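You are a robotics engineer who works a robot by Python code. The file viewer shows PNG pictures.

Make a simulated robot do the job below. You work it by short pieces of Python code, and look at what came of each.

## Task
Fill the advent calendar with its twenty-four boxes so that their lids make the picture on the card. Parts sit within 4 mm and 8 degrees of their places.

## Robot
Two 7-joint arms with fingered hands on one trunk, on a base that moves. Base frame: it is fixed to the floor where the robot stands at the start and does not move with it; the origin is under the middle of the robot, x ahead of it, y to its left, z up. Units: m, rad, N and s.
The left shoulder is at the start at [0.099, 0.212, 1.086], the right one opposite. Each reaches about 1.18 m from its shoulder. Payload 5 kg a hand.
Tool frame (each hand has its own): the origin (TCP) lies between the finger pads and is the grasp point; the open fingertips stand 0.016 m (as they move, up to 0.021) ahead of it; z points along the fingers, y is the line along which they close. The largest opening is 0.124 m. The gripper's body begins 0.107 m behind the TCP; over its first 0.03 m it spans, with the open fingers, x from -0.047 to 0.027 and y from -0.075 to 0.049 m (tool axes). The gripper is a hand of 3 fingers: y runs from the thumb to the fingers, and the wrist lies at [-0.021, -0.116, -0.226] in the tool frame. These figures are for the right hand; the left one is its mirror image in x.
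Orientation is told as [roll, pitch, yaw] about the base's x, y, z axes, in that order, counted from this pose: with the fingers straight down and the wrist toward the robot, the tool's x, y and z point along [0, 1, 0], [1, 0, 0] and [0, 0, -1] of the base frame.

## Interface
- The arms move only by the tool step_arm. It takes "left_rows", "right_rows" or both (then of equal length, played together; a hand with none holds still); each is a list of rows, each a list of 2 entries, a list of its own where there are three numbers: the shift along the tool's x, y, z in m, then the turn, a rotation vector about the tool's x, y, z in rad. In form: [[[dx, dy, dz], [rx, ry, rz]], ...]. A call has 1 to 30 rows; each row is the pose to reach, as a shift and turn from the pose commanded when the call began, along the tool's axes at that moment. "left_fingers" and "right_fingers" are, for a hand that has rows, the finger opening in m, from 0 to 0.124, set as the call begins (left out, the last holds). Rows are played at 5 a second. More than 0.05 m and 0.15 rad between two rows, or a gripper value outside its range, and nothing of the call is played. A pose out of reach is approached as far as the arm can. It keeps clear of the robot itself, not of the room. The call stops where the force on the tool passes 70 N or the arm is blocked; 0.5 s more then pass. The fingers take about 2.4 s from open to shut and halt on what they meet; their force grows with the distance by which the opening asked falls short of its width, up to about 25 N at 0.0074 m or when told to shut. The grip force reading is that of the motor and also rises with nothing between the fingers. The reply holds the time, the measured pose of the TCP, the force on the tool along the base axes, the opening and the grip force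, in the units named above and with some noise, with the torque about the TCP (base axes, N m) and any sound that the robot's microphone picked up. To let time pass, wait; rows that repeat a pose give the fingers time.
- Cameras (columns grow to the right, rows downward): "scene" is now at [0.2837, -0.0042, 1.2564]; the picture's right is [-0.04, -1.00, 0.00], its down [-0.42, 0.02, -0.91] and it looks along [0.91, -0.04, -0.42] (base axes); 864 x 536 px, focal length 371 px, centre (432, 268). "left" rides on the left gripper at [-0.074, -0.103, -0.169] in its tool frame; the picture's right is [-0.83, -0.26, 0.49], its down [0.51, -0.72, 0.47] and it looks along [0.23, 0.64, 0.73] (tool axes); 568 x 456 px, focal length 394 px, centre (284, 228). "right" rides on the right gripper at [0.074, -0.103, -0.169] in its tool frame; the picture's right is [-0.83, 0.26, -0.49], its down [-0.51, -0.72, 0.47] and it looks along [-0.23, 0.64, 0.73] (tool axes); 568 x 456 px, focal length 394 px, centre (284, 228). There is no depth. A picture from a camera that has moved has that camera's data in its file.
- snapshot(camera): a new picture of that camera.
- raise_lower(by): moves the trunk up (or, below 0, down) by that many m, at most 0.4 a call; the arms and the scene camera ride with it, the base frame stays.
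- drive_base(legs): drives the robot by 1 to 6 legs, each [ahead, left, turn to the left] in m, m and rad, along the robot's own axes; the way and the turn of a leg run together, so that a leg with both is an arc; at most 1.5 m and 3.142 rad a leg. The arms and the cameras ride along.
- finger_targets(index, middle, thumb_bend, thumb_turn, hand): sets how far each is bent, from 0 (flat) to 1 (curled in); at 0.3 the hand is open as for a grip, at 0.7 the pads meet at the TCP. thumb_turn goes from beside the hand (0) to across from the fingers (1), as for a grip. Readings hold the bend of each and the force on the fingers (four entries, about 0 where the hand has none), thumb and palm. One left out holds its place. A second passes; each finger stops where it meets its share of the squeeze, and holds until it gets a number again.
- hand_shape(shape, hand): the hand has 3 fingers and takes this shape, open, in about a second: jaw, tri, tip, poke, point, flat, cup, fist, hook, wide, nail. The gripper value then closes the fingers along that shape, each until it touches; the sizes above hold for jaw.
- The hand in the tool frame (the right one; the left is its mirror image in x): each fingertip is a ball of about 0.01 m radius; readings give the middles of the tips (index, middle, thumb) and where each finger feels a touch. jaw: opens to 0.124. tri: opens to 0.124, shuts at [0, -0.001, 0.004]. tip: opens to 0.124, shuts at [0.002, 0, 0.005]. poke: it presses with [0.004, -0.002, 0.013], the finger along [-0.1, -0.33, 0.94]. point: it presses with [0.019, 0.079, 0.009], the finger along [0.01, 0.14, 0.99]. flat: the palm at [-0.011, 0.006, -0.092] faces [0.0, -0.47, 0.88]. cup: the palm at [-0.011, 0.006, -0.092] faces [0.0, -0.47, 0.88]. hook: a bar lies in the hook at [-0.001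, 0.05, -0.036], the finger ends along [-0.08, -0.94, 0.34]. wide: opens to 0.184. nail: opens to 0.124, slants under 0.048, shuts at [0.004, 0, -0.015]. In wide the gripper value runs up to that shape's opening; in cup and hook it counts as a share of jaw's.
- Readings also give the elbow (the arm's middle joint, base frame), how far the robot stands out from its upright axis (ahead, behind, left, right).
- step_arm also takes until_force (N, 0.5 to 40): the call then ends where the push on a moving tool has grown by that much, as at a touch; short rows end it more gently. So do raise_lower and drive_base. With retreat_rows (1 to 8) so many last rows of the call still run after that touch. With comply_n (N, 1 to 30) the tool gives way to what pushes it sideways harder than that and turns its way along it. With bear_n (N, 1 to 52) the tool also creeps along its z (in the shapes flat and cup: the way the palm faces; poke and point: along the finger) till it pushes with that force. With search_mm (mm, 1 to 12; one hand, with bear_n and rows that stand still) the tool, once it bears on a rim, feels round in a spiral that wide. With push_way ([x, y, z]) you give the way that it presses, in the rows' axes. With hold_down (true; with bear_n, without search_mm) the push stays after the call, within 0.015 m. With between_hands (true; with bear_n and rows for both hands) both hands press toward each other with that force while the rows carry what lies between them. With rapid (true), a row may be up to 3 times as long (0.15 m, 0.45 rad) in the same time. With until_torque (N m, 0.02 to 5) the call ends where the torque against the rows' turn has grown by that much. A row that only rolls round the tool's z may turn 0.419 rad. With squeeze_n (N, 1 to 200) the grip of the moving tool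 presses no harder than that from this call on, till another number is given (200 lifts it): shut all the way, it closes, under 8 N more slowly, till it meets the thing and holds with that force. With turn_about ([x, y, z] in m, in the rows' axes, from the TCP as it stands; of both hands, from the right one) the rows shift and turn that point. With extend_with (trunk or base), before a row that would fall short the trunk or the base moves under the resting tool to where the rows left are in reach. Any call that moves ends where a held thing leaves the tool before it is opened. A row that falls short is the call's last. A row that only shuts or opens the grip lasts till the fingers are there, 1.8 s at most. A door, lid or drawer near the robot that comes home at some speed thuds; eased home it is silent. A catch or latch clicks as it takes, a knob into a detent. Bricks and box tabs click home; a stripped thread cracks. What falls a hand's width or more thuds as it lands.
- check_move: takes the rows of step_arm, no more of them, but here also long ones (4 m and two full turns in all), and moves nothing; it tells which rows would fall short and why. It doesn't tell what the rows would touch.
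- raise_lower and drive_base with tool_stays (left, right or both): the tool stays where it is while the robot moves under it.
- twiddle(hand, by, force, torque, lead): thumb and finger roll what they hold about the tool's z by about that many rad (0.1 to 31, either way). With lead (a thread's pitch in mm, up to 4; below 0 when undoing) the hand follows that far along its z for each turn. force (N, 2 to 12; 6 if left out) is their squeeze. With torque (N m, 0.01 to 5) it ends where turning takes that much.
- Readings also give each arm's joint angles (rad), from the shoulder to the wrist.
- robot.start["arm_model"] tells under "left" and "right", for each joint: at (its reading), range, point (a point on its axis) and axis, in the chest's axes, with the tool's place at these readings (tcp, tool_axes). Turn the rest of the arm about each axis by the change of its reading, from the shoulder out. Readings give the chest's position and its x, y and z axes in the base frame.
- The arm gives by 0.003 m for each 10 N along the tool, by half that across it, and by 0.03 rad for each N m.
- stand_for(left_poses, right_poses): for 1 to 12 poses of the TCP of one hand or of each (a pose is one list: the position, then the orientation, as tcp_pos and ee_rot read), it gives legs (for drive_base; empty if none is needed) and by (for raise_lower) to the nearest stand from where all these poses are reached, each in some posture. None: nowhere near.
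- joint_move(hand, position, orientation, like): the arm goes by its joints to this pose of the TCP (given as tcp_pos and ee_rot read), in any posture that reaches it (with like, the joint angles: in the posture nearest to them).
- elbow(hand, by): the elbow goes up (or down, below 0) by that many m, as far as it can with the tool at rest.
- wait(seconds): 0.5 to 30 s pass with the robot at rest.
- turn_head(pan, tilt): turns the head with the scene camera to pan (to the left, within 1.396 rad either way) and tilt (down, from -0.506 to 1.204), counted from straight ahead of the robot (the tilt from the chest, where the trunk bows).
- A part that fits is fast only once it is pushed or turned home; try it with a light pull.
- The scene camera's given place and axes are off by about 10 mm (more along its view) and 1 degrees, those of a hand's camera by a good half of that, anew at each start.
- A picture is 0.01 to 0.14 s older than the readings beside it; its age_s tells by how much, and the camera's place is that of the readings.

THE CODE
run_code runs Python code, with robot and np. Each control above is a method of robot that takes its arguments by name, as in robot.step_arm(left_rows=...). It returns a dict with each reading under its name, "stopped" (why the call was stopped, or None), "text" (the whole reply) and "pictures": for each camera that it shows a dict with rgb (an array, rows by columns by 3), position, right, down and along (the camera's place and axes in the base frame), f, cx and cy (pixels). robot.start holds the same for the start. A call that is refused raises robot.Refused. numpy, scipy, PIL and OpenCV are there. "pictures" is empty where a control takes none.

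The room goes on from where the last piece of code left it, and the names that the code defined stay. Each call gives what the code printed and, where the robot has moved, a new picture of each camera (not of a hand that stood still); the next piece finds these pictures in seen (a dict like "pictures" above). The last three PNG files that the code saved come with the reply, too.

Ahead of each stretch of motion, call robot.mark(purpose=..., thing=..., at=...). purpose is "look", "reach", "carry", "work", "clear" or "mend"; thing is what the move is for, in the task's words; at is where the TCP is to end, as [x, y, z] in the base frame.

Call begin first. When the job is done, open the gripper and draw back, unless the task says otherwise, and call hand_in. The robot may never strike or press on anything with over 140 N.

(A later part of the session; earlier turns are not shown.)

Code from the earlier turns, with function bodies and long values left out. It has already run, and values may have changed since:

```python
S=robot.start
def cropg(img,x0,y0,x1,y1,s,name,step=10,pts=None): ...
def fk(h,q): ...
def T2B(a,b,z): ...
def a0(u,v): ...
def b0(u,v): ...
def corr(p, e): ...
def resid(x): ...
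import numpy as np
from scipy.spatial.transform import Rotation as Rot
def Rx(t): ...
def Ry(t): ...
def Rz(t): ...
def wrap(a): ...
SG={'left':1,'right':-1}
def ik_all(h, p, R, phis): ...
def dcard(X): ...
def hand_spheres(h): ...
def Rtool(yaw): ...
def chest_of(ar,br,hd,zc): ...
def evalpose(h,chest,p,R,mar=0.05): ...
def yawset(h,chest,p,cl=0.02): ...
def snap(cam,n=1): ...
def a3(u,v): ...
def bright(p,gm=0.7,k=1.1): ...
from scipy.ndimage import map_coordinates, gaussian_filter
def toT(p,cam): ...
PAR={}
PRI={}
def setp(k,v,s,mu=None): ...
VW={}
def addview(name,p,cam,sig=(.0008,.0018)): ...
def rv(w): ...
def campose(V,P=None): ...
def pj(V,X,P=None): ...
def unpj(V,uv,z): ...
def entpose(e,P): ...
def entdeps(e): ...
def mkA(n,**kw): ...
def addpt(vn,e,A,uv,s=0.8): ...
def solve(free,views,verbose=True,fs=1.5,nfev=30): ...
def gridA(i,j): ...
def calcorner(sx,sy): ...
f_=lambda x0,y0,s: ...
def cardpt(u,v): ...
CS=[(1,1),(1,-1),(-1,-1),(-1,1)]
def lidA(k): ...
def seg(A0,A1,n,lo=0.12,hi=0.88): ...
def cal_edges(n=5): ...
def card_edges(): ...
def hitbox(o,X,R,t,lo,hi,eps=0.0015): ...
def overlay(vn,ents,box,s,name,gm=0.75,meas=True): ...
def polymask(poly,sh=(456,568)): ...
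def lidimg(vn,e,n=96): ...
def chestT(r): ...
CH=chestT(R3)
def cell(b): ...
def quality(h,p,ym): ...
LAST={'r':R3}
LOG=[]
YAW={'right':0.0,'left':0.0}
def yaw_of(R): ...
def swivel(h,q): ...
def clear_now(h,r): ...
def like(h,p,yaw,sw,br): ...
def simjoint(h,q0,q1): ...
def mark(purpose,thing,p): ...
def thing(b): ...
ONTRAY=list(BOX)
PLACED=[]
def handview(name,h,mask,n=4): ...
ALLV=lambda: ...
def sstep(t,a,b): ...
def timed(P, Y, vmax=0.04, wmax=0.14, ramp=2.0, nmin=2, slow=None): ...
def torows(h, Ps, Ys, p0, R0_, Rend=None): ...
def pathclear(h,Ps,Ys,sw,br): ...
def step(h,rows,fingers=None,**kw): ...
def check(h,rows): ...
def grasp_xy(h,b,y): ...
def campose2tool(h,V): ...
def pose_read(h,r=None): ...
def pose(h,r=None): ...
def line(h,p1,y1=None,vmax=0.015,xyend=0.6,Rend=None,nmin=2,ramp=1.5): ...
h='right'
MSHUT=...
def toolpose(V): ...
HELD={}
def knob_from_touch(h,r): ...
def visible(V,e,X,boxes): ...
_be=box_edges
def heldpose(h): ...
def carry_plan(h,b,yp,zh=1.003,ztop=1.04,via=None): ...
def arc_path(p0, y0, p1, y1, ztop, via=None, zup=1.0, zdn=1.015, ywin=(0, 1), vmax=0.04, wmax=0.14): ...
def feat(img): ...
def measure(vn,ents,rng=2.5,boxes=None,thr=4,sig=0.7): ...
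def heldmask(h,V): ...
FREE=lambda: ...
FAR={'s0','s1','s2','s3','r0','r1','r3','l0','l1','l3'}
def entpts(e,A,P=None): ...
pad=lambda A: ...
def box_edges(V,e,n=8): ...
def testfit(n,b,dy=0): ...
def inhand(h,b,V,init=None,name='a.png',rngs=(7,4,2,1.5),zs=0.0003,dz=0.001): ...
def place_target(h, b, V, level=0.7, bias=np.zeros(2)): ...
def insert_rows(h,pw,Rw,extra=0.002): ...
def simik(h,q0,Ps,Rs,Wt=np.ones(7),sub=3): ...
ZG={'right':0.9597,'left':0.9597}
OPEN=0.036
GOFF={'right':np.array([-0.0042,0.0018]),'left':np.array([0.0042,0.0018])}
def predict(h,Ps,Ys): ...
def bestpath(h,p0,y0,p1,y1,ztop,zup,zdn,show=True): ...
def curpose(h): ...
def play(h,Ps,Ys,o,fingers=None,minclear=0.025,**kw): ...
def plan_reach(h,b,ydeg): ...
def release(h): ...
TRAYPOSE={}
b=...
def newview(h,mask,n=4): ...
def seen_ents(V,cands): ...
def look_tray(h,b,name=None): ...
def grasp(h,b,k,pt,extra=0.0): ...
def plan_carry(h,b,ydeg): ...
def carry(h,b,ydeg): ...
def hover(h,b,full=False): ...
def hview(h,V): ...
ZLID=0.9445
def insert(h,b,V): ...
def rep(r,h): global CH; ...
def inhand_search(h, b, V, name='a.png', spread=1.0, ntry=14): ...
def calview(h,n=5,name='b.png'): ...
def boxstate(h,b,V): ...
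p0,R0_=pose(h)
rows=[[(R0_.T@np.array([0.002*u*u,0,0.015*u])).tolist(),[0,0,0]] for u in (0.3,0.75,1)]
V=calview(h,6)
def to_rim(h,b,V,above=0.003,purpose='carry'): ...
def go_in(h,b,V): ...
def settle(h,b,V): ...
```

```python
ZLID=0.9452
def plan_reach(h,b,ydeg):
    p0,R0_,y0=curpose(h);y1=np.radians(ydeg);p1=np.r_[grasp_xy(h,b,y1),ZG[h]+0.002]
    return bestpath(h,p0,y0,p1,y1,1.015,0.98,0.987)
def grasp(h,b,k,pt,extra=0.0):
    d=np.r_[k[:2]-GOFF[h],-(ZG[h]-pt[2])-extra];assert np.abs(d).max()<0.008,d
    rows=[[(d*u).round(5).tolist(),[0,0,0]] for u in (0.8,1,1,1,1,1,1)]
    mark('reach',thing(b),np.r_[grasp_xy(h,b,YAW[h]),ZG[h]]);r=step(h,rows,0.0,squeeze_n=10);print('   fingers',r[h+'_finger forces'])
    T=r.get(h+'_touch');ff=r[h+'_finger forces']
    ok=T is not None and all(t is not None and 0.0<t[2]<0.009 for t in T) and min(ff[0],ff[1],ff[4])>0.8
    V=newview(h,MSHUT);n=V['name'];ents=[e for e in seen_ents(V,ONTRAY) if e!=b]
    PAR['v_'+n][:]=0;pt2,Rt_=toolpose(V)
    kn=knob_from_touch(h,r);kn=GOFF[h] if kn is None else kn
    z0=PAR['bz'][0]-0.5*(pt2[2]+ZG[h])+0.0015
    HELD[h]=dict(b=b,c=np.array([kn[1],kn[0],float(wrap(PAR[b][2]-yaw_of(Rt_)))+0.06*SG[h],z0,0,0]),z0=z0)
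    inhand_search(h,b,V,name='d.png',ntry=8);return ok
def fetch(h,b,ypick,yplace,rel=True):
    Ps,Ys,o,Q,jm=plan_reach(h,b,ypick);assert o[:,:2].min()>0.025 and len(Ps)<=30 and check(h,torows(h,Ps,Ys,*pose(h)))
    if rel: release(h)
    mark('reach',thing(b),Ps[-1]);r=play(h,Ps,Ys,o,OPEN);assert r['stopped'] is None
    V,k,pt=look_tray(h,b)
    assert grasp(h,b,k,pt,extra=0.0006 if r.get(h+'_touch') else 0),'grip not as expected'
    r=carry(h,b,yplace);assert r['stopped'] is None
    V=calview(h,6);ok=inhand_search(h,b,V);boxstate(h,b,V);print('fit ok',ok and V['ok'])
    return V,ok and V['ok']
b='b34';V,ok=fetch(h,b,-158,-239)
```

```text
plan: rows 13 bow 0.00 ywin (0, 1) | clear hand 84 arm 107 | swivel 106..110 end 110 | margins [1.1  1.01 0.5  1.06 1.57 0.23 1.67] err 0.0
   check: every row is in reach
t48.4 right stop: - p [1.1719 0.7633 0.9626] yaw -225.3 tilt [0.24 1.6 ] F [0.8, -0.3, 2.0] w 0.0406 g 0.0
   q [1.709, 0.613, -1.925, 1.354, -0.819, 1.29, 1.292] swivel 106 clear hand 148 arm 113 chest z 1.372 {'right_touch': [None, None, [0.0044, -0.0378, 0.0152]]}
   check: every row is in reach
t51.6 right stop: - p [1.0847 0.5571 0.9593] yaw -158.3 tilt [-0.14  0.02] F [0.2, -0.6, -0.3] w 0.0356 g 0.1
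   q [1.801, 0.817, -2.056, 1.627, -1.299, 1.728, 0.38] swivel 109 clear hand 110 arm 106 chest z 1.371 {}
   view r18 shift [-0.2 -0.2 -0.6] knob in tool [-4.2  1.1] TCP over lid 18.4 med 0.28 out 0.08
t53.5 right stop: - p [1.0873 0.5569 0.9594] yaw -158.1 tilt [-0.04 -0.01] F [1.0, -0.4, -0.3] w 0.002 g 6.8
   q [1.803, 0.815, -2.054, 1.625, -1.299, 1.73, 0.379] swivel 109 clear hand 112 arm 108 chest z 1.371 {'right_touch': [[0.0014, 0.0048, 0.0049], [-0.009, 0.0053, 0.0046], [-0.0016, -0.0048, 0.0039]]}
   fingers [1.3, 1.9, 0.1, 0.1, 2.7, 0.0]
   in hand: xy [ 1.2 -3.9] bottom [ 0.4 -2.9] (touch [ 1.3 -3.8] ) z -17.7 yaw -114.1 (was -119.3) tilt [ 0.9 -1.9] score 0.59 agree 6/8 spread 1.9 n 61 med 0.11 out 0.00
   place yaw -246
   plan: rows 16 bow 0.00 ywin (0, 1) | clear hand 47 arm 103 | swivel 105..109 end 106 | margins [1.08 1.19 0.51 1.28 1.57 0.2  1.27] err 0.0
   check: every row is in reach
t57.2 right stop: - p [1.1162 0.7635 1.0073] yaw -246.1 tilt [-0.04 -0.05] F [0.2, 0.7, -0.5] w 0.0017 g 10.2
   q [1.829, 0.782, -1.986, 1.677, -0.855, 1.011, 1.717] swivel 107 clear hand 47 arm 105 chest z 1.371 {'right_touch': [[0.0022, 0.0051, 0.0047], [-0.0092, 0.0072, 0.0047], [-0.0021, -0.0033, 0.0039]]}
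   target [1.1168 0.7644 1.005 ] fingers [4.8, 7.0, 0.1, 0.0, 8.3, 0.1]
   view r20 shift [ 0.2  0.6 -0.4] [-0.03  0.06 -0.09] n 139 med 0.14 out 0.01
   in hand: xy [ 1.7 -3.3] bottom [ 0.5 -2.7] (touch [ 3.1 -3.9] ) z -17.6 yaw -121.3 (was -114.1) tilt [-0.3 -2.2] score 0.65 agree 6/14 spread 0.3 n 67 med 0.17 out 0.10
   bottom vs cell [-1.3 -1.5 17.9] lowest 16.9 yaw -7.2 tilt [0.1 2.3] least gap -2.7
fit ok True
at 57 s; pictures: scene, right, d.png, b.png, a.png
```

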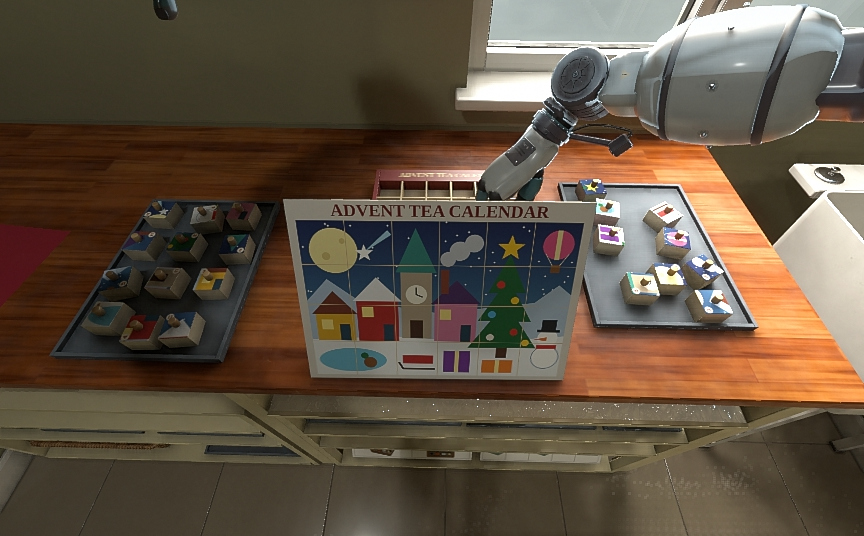

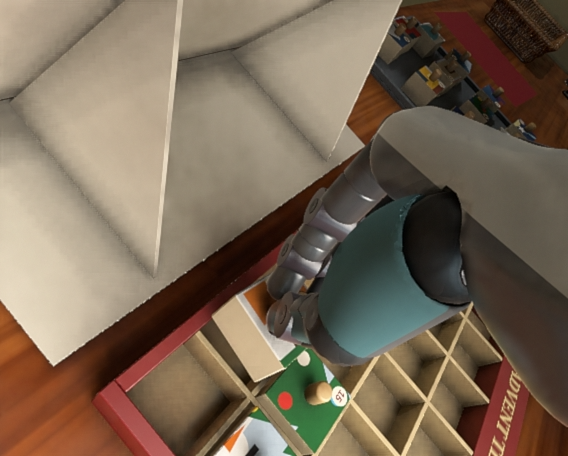

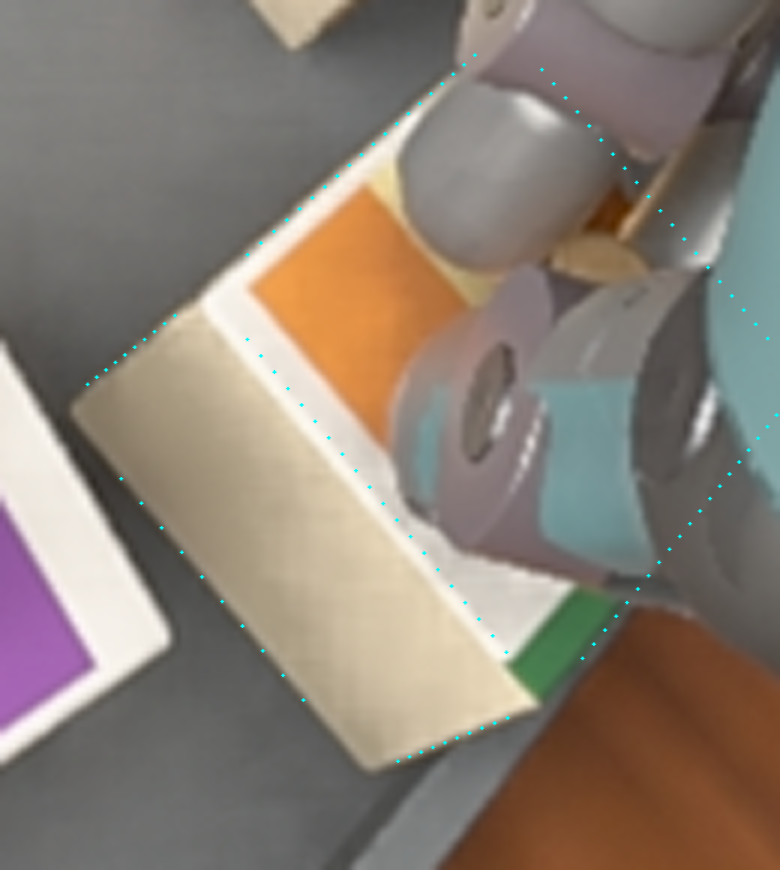

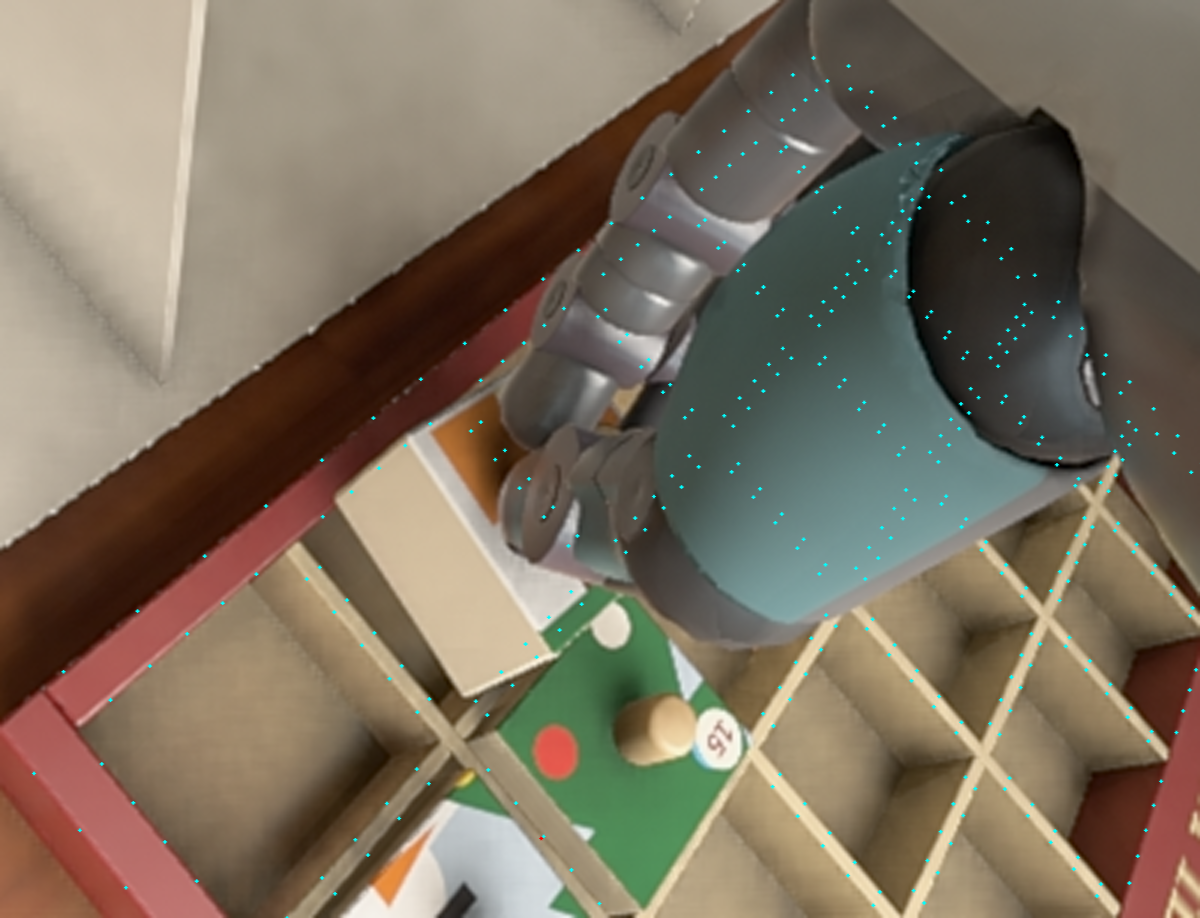

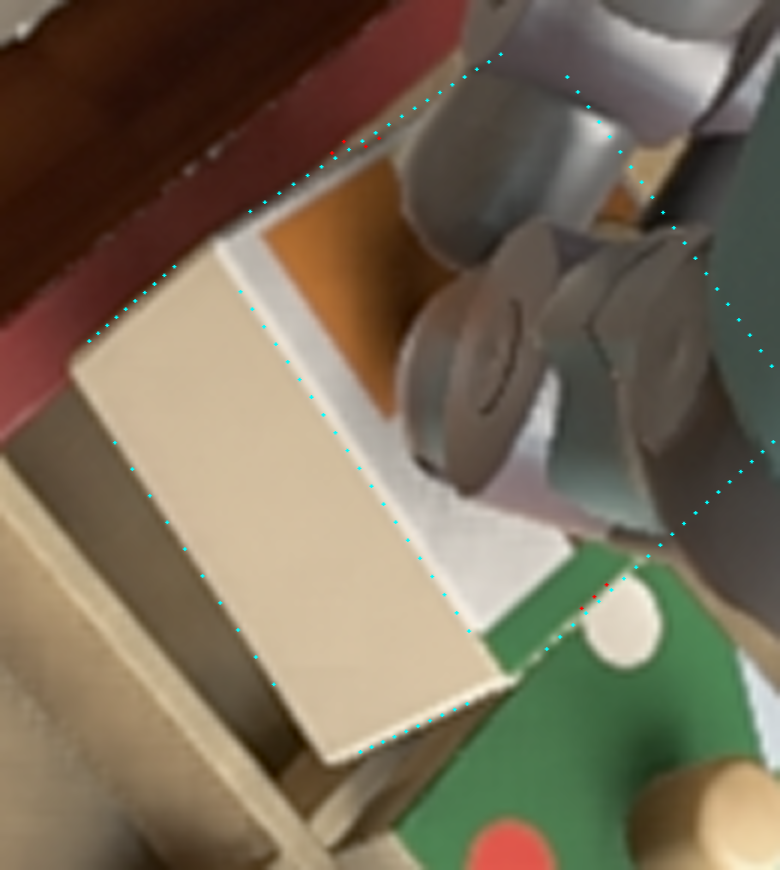

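```python
ok=settle(h,b,V);print(ok)
```

```text
move [  1.6  -0.6 -14.4] turn [-1.8 -0.8 -7.2]
t58.2 right stop: - p [1.1176 0.764  0.9918] yaw -239.3 tilt [-0.17  1.78] F [0.4, -0.7, -0.3] w 0.0015 g 10.4
   q [1.782, 0.764, -1.958, 1.628, -0.831, 1.08, 1.576] swivel 106 clear hand 65 arm 101 chest z 1.371 {'right_touch': [[0.0022, 0.0053, 0.0043], [-0.0099, 0.0064, 0.0055], [-0.0018, -0.0025, 0.0039]]}
   view r21 shift [-0.8 -0.6  0.5] [ 0.02 -0.03 -0.01] n 139 med 0.16 out 0.00
   bottom vs cell [-1.1 -0.2  3.3] lowest 3.1 yaw -0.3 tilt [-0.1  0.4] least gap 0.5
t60.7 right stop: stopped in row 10 (right hand): the force on the tool changed by as much as p [1.118  0.7638 0.9634] yaw -239.3 tilt [-0.14  1.8 ] F [-0.5, 0.2, 0.9] w 0.0012 g 10.2
   q [1.742, 0.752, -1.962, 1.604, -0.845, 1.059, 1.552] swivel 106 clear hand 71 arm 90 chest z 1.371 {'right_touch': [[0.0021, 0.0035, 0.0045], [-0.0101, 0.0066, 0.0054], [-0.0018, -0.0033, 0.0035]]}
   view r22 shift [ 0.2 -0.4  1.1] [-0.   -0.03 -0.08] n 107 med 0.20 out 0.01
   shift asked [1.2 0.1] lid vs cell mm [0.2 0.1 1.9]
True
at 61 s; pictures: scene, right, c.png
```

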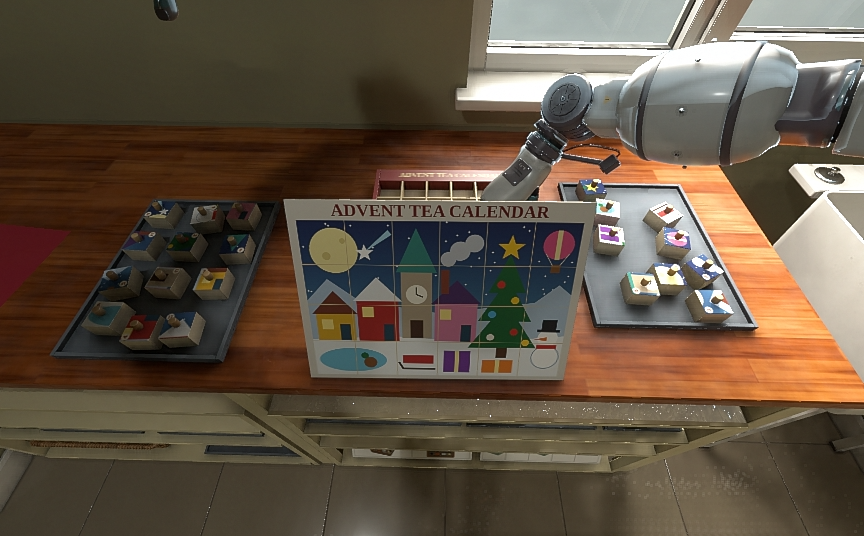

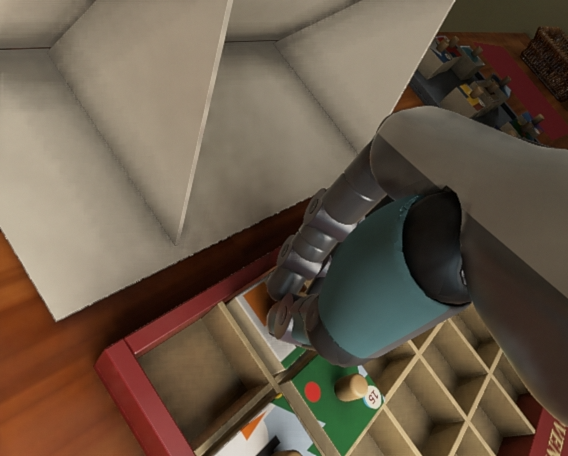

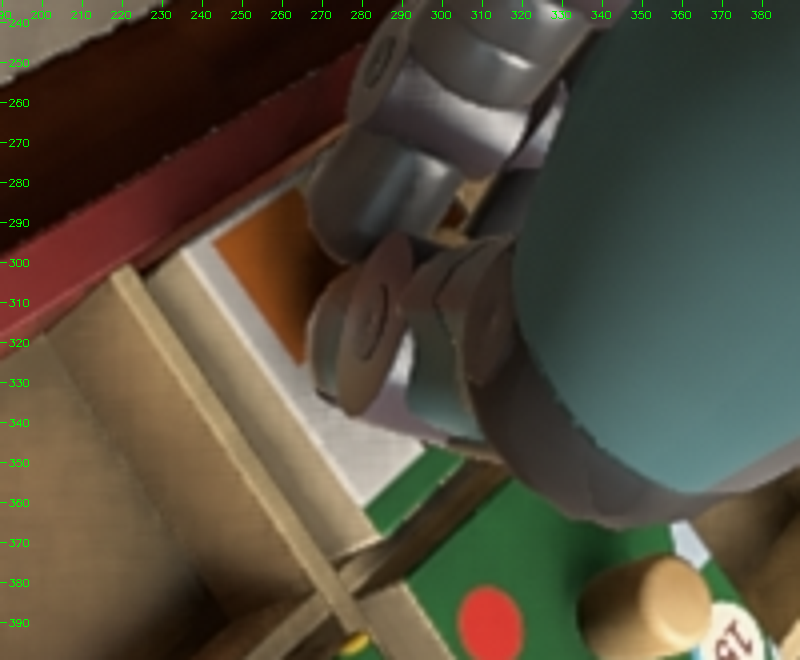

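```python
ZLID=0.946
def release(h):
    b=HELD[h]['b'];p0,R0_=pose(h);mark('clear',thing(b),p0+[0,0,0.004])
    r=step(h,[[(R0_.T@np.array([0,0,z])).round(5).tolist(),[0,0,0]] for z in (0.0003,0.0006,0.002,0.004)],OPEN)
    e='b_'+b[1:];PLACED.append(e);TRAYPOSE[b]=PAR[b].copy();setp(e,[*cell(b),PAR['cal'][2],ZLID,0,0],[.003,.003,.05,.002,1e-4,1e-4]);HELD[h]['b']=None
    return r
TURN={'right':np.radians(-6.3),'left':np.radians(6.3)};SEAT={'right':np.array([0.0008,-0.0043]),'left':np.array([0.0008,0.0043])}
def grasp(h,b,k,pt,extra=0.0):
    d=np.r_[k[:2]-GOFF[h],-(ZG[h]-pt[2])-extra];assert np.abs(d).max()<0.008,d
    rows=[[(d*u).round(5).tolist(),[0,0,0]] for u in (0.8,1,1,1,1,1)]
    mark('reach',thing(b),np.r_[grasp_xy(h,b,YAW[h]),ZG[h]]);r=step(h,rows,0.0,squeeze_n=10);print('   fingers',r[h+'_finger forces'])
    T=r.get(h+'_touch');ff=r[h+'_finger forces']
    ok=T is not None and all(t is not None and 0.0<t[2]<0.009 for t in T) and min(ff[0],ff[1],ff[4])>0.5
    pt2,Rt_=pose(h);z0=PAR['bz'][0]-0.5*(pt2[2]+ZG[h])+0.0015
    HELD[h]=dict(b=b,c=np.array([*SEAT[h],float(wrap(PAR[b][2]-yaw_of(Rt_)+TURN[h])),z0,0,0]),z0=z0)
    return ok
def fetch(h,b,ypick,yplace,rel=True):
    Ps,Ys,o,Q,jm=plan_reach(h,b,ypick);assert o[:,:2].min()>0.025 and len(Ps)<=30 and check(h,torows(h,Ps,Ys,*pose(h)))
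    if rel:
        release(h);Ps,Ys,o,Q,jm=plan_reach(h,b,ypick)
    mark('reach',thing(b),Ps[-1]);r=play(h,Ps,Ys,o,OPEN);assert r['stopped'] is None
    V,k,pt=look_tray(h,b)
    assert grasp(h,b,k,pt,extra=0.0006 if r.get(h+'_touch') else 0),'grip not as expected'
    return bring(h,b,yplace)
def bring(h,b,yplace):
    r=carry(h,b,yplace);assert r['stopped'] is None
    V=calview(h,6);ok=inhand_search(h,b,V);boxstate(h,b,V);print('fit ok',ok and V['ok'])
    return V,ok and V['ok']
b='b12';V,ok=fetch(h,b,-172,-252)
```

```text
plan: rows 13 bow 0.05 ywin (0, 1) | clear hand 65 arm 92 | swivel 105..107 end 107 | margins [1.09 1.14 0.49 1.26 1.61 0.27 1.41] err 0.0
   check: every row is in reach
t63.3 right stop: - p [1.1186 0.7637 0.9677] yaw -239.3 tilt [-0.14  1.79] F [0.3, 0.0, 0.2] w 0.0346 g 0.1
   q [1.747, 0.752, -1.96, 1.606, -0.843, 1.061, 1.555] swivel 106 clear hand 70 arm 92 chest z 1.371 {}
   plan: rows 13 bow 0.05 ywin (0, 1) | clear hand 65 arm 94 | swivel 105..107 end 107 | margins [1.09 1.14 0.49 1.26 1.61 0.27 1.41] err 0.0
   check: every row is in reach
t66.3 right stop: - p [1.03   0.4971 0.9614] yaw -172.0 tilt [-0.11 -0.  ] F [-0.2, 0.1, -1.2] w 0.0346 g 0.1
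   q [1.815, 0.998, -2.065, 1.71, -1.257, 1.696, 0.517] swivel 107 clear hand 128 arm 133 chest z 1.371 {}
   view r23 shift [ 1.1 -0.5 -0.9] knob in tool [-4.7  1.9] TCP over lid 20.2 med 0.23 out 0.00
t69.4 right stop: - p [1.0299 0.4974 0.9609] yaw -172.0 tilt [-0.1  -0.01] F [0.0, -0.1, 1.2] w 0.0002 g 8.9
   q [1.813, 0.998, -2.063, 1.71, -1.257, 1.695, 0.517] swivel 107 clear hand 128 arm 133 chest z 1.371 {'right_touch': [[0.0013, 0.0018, 0.0046], [-0.0104, 0.0048, 0.0052], [-0.0031, -0.0053, 0.0043]]}
   fingers [3.8, 4.8, 0.1, 0.0, 6.2, 0.1]
   place yaw -251
   plan: rows 16 bow 0.00 ywin (0, 1) | clear hand 61 arm 121 | swivel 104..108 end 108 | margins [1.07 0.88 0.51 1.   1.61 0.23 1.24] err 0.0
   check: every row is in reach
t73.2 right stop: - p [1.2304 0.878  1.0073] yaw -250.9 tilt [0.08 0.19] F [-0.6, -0.4, -0.2] w 0.0002 g 10.7
   q [1.759, 0.475, -1.915, 1.295, -0.785, 1.035, 1.749] swivel 108 clear hand 143 arm 121 chest z 1.372 {'right_touch': [[0.0011, 0.0007, 0.0055], [-0.0109, 0.0053, 0.0047], [-0.004, -0.0038, 0.0041]]}
   target [1.2288 0.8762 1.005 ] fingers [5.3, 8.8, 0.0, 0.0, 8.9, 0.0]
   view r24 shift [ 0.1 -0.5 -0.6] [-0.03 -0.04  0.03] n 238 med 0.15 out 0.01
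   in hand: xy [ 1.  -5.5] bottom [-0.2 -5.1] (touch [ 2.2 -5.2] ) z -18.9 yaw -106.9 (was -109.1) tilt [-0.  -2.1] score 0.60 agree 4/14 spread 0.0 n 73 med 0.16 out 0.14
   bottom vs cell [ 3.   0.7 16.4] lowest 15.5 yaw 2.5 tilt [-0.2  2. ] least gap -2.3
fit ok True
at 73 s; pictures: scene, right, b.png, a.png
```

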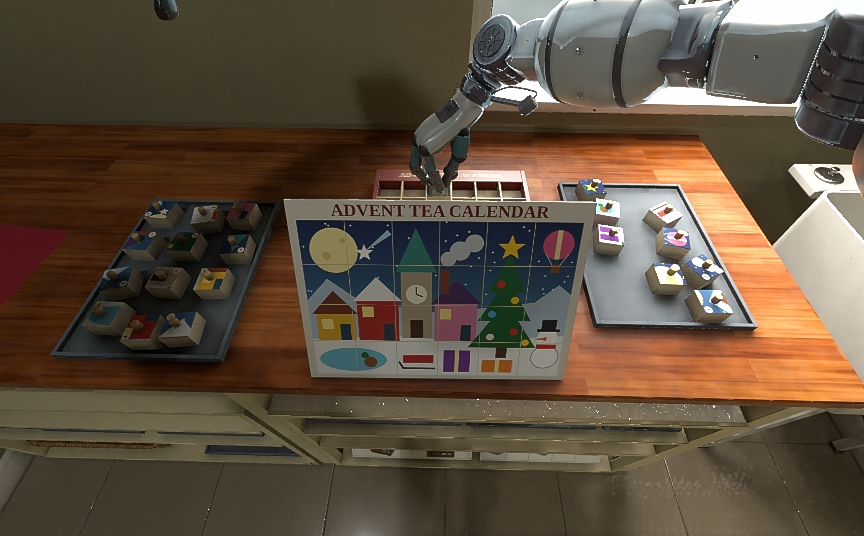

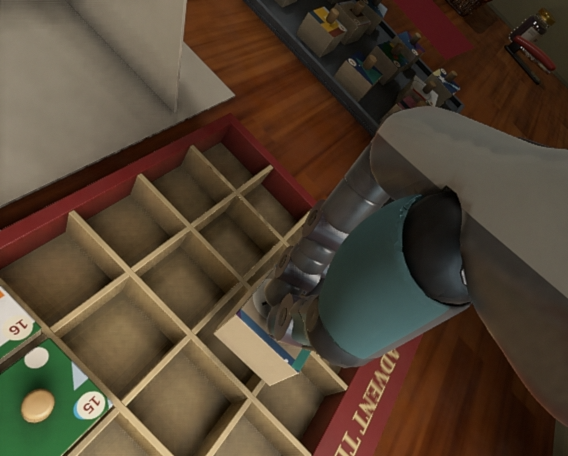

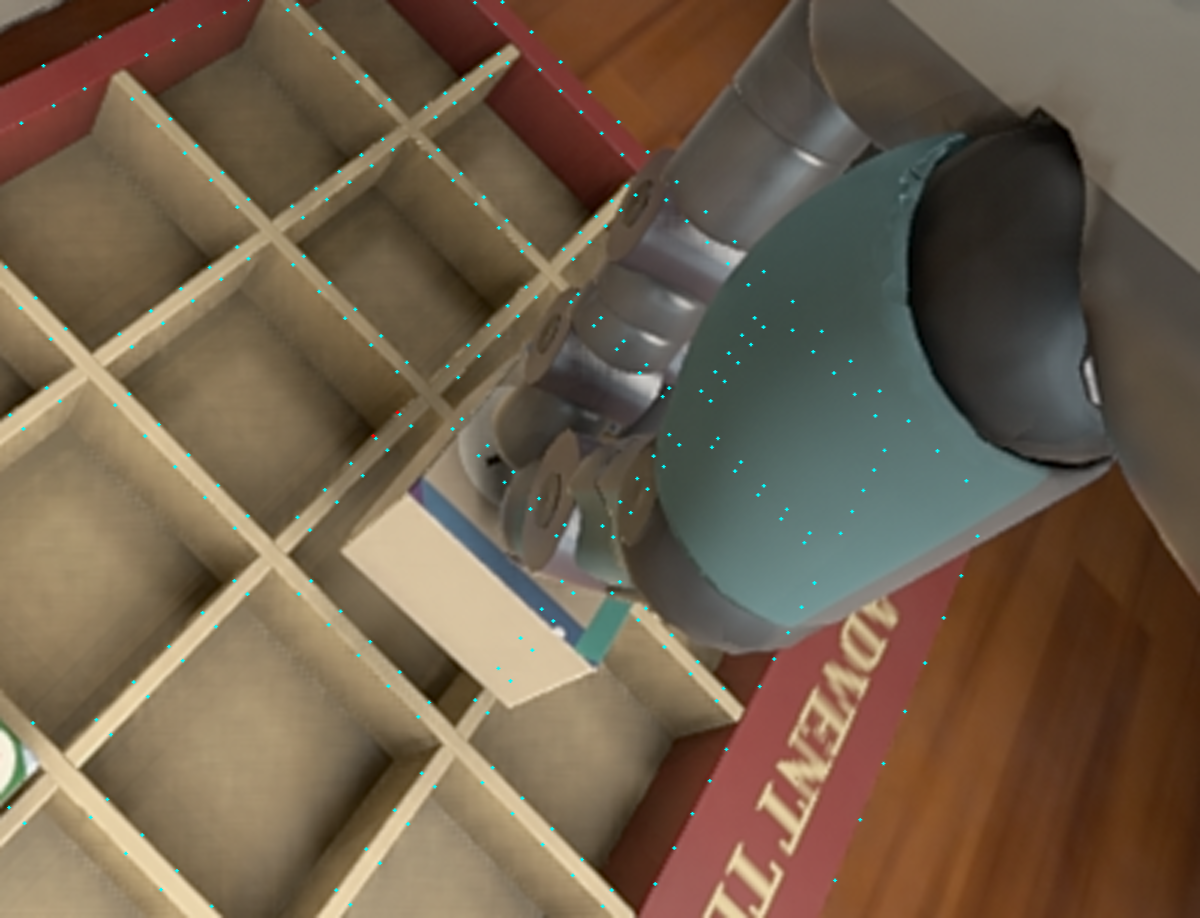

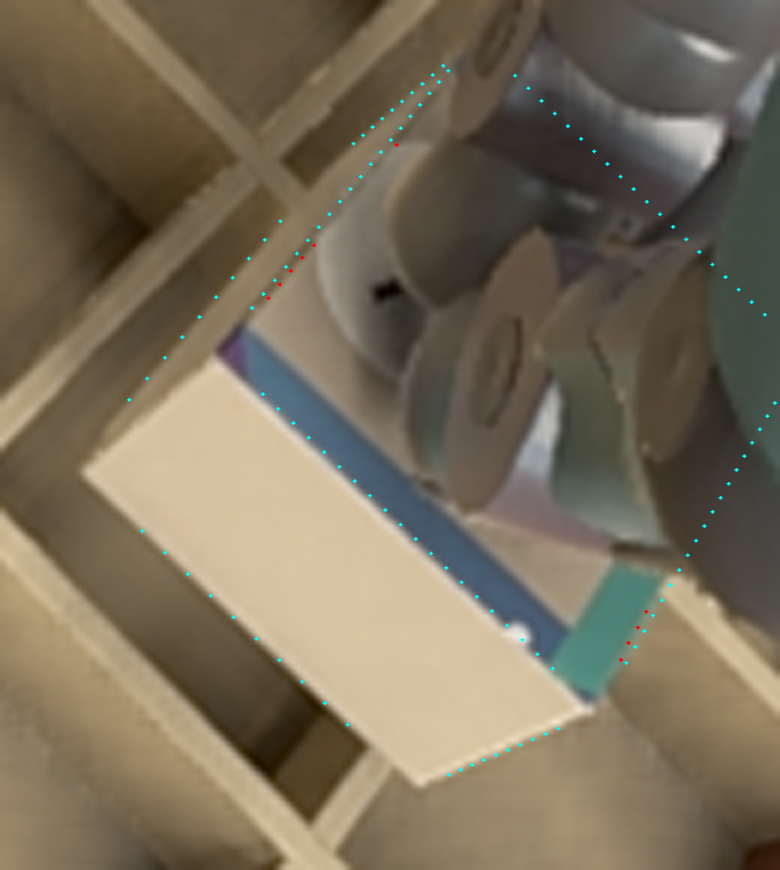

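```python
def box_edges(V,e,n=8):
    if not V.get('hand'): return _be(V,e,8 if V['name'] in FAR else 14)
    n=18;R,t,s=entpose(e,PAR);c=R.T@(campose(V)[0]-t);L=[];dn=mkA(4,z={1:-1})
    dist=[c[0]-s[0],-c[1]-s[0],-c[0]-s[0],c[1]-s[0]];vis=[d>0.008 for d in dist];hid=[d<-0.002 for d in dist]
    for k in range(4):
        A0,A1=lidA(k),lidA((k+1)%4);f=0.988 if vis[k] else 0.992
        L.append(seg(A0*f,A1*f,n,.08,.92))
        if vis[k]: L.append(seg(A0+dn,A1+dn,12,.1,.9))
        if (vis[k] or vis[k-1]): L.append(seg(A0,A0+dn,9,.12,.88))
    return np.concatenate([l[0] for l in L]),np.concatenate([l[1] for l in L])
ok=inhand_search(h,b,V);boxstate(h,b,V)
if ok: ok=settle(h,b,V)
print(ok)
```

```text
in hand: xy [ 1.  -5.4] bottom [-0.1 -5.3] (touch [ 2.2 -5.2] ) z -19.0 yaw -106.4 (was -106.9) tilt [-0.3 -1.7] score 0.59 agree 13/14 spread 0.0 n 79 med 0.23 out 0.04
   bottom vs cell [ 3.1  0.9 16.3] lowest 15.5 yaw 3.1 tilt [-0.5  1.5] least gap -2.6
   move [ -2.8  -1.9 -12.8] turn [-1.3 -0.   3.1]
t74.3 right stop: - p [1.2278 0.874  0.9935] yaw -254.0 tilt [-0.31  1.55] F [-0.6, -0.2, -0.4] w 0.0002 g 9.8
   q [1.74, 0.499, -1.913, 1.318, -0.78, 0.984, 1.773] swivel 107 clear hand 135 arm 112 chest z 1.372 {'right_touch': [[0.0011, 0.0008, 0.0053], [-0.011, 0.0061, 0.005], [-0.003, -0.0043, 0.0041]]}
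   view r25 shift [-0.5  0.6 -0.6] [ 0.   -0.02  0.02] n 217 med 0.17 out 0.01
   bottom vs cell [-0.5 -1.   2.6] lowest 2.5 yaw -0.1 tilt [-0.   0.1] least gap 0.7
t77.2 right stop: stopped in row 11 (right hand): the force on the tool changed by as much as p [1.2268 0.8754 0.9636] yaw -254.0 tilt [-0.27  1.53] F [0.6, 0.1, 0.9] w 0.0002 g 9.8
   q [1.702, 0.489, -1.915, 1.295, -0.789, 0.965, 1.749] swivel 107 clear hand 137 arm 96 chest z 1.372 {'right_touch': [[0.0011, 0.0015, 0.0048], [-0.0111, 0.0058, 0.0058], [-0.0036, -0.0046, 0.004]]}
   view r26 shift [-0.3  0.3  1. ] [ 0.03 -0.    0.04] n 204 med 0.17 out 0.00
   shift asked [0.5 1.1] lid vs cell mm [-1.3  0.2 -0.3]
True
at 77 s; pictures: scene, right, a.png, c.png
```

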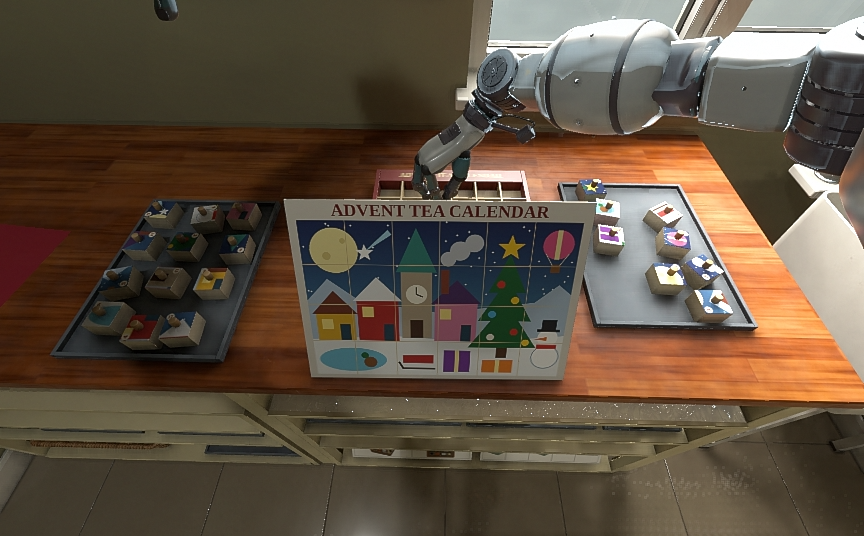

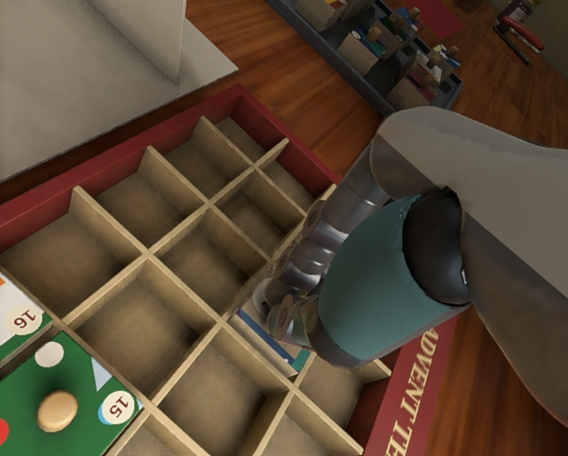

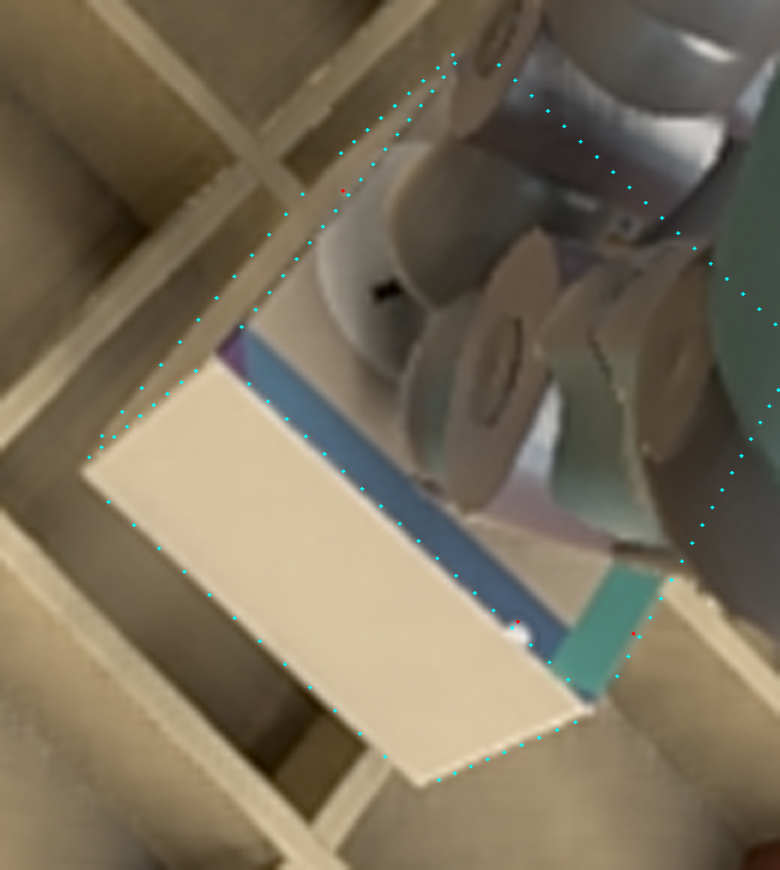

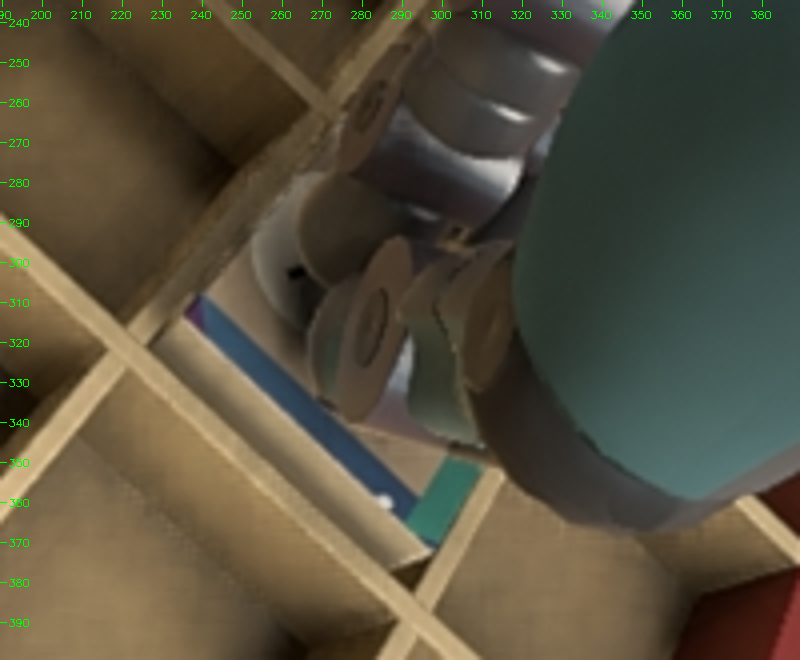

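```python
def cycle(h,b,ypick,yplace,rel=True):
    V,ok=fetch(h,b,ypick,yplace,rel)
    if ok: ok=settle(h,b,V)
    print('SEATED' if ok else 'NOT YET',b);return V,ok
b='b10';V,ok=cycle(h,b,-170,-255)
```

```text
plan: rows 19 bow 0.00 ywin (0, 1) | clear hand 82 arm 101 | swivel 102..108 end 105 | margins [1.07 0.88 0.47 1.   1.48 0.19 1.22] err 0.0
   check: every row is in reach
t79.6 right stop: - p [1.227  0.8746 0.9678] yaw -254.0 tilt [-0.28  1.59] F [0.0, 0.4, 0.6] w 0.0365 g 0.1
   q [1.707, 0.49, -1.915, 1.299, -0.789, 0.967, 1.752] swivel 107 clear hand 136 arm 98 chest z 1.372 {}
   plan: rows 18 bow 0.00 ywin (0, 1) | clear hand 82 arm 104 | swivel 102..108 end 105 | margins [1.07 0.88 0.47 1.   1.48 0.19 1.22] err 0.0
   check: every row is in reach
t83.7 right stop: - p [0.9916 0.3851 0.9631] yaw -170.5 tilt [-0.07 -0.01] F [-0.1, 0.1, -0.3] w 0.0365 g 0.0
   q [1.847, 1.19, -2.093, 1.726, -1.377, 1.756, 0.339] swivel 105 clear hand 202 arm 207 chest z 1.372 {}
   view r27 shift [-1.   0.1 -0.5] knob in tool [-1.7 -0.2] TCP over lid 22.3 med 0.41 out 0.04
t85.3 right stop: - p [0.9933 0.3827 0.9601] yaw -170.4 tilt [-0.09 -0.13] F [-0.1, 0.0, 0.7] w 0.0 g 9.3
   q [1.84, 1.185, -2.091, 1.712, -1.379, 1.751, 0.332] swivel 105 clear hand 204 arm 209 chest z 1.372 {'right_touch': [[0.0024, 0.0037, 0.0056], [-0.0083, 0.0038, 0.0058], [-0.0036, -0.0061, 0.0042]]}
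   fingers [0.8, 1.1, 0.1, 0.0, 1.5, 0.1]
   place yaw -255
   plan: rows 22 bow 0.05 ywin (0, 1) | clear hand 74 arm 114 | swivel 101..110 end 110 | margins [1.04 0.71 0.48 0.94 1.49 0.15 1.09] err 0.0
   check: every row is in reach
t90.3 right stop: - p [1.2285 0.9884 1.0053] yaw -254.5 tilt [ 0.09 -0.05] F [0.3, 0.4, 0.1] w 0.0 g 7.7
   q [1.761, 0.309, -1.925, 1.246, -0.798, 0.932, 1.909] swivel 110 clear hand 133 arm 115 chest z 1.373 {'right_touch': [[0.0016, 0.004, 0.0053], [-0.0084, 0.0051, 0.0055], [-0.0019, -0.0057, 0.0039]]}
   target [1.2294 0.9886 1.005 ] fingers [4.0, 6.4, 0.0, 0.0, 6.5, 0.1]
   view r28 shift [-1.1  0.2  0.7] [ 0.03  0.11 -0.1 ] n 153 med 0.13 out 0.01
   in hand: xy [ 0.5 -3.6] bottom [-1.2 -3.4] (touch [ 0.6 -3.7] ) z -18.2 yaw -102.9 (was -105.7) tilt [-0.3 -2.7] score 0.64 agree 10/14 spread 0.1 n 88 med 0.27 out 0.00
   bottom vs cell [-2.4 -2.  16.4] lowest 15.1 yaw 2.9 tilt [-0.4  2.7] least gap -1.8
fit ok True
   move [  2.6  -0.  -12.7] turn [-2.3 -0.3  2.9]
t91.4 right stop: - p [1.2304 0.9894 0.9937] yaw -257.6 tilt [-0.2   2.37] F [-0.2, 0.5, -0.3] w 0.0 g 8.8
   q [1.731, 0.328, -1.913, 1.251, -0.789, 0.88, 1.915] swivel 109 clear hand 130 arm 103 chest z 1.373 {'right_touch': [[0.002, 0.0045, 0.005], [-0.0087, 0.0048, 0.0049], [-0.003, -0.0046, 0.004]]}
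   view r29 shift [ 0.2  0.8 -0.9] [ 0.05 -0.01 -0.03] n 143 med 0.16 out 0.01
   bottom vs cell [0.7 1.7 3.2] lowest 3.1 yaw -0.1 tilt [-0.1  0.3] least gap 0.0
   move [-0.6 -1.6  0.4] turn [ 0.1  0.1 -0.1]
t91.8 right stop: - p [1.2305 0.9876 0.9927] yaw -257.5 tilt [-0.17  2.29] F [-0.6, 0.5, -0.1] w 0.0 g 9.4
   q [1.733, 0.333, -1.915, 1.258, -0.789, 0.878, 1.915] swivel 109 clear hand 130 arm 102 chest z 1.373 {'right_touch': [[0.0026, 0.0044, 0.0057], [-0.0087, 0.0048, 0.005], [-0.0018, -0.0047, 0.0038]]}
   view r30 shift [-0.3  0.5  0.4] [ 0.03 -0.03  0.03] n 142 med 0.15 out 0.01
   bottom vs cell [ 0.4 -0.6  3.6] lowest 3.4 yaw 0.0 tilt [-0.1  0.4] least gap 1.1
t94.7 right stop: stopped in row 11 (right hand): the force on the tool changed by as much as p [1.2296 0.9878 0.9636] yaw -257.6 tilt [-0.09  2.22] F [-1.0, -0.5, -0.1] w 0.0003 g 9.6
   q [1.693, 0.321, -1.918, 1.232, -0.798, 0.862, 1.89] swivel 108 clear hand 132 arm 82 chest z 1.373 {'right_touch': [[0.0021, 0.003, 0.0029], [-0.0102, 0.0044, 0.0053], [-0.0032, -0.0047, 0.0035]]}
   view r31 shift [-0.4  1.1 -0.2] [ 0.05 -0.    0.08] n 129 med 0.20 out 0.01
   shift asked [-0.3  0.6] lid vs cell mm [-0.7  0.4 -0.7]
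SEATED b10
at 95 s; pictures: scene, right, b.png, a.png, c.png
```

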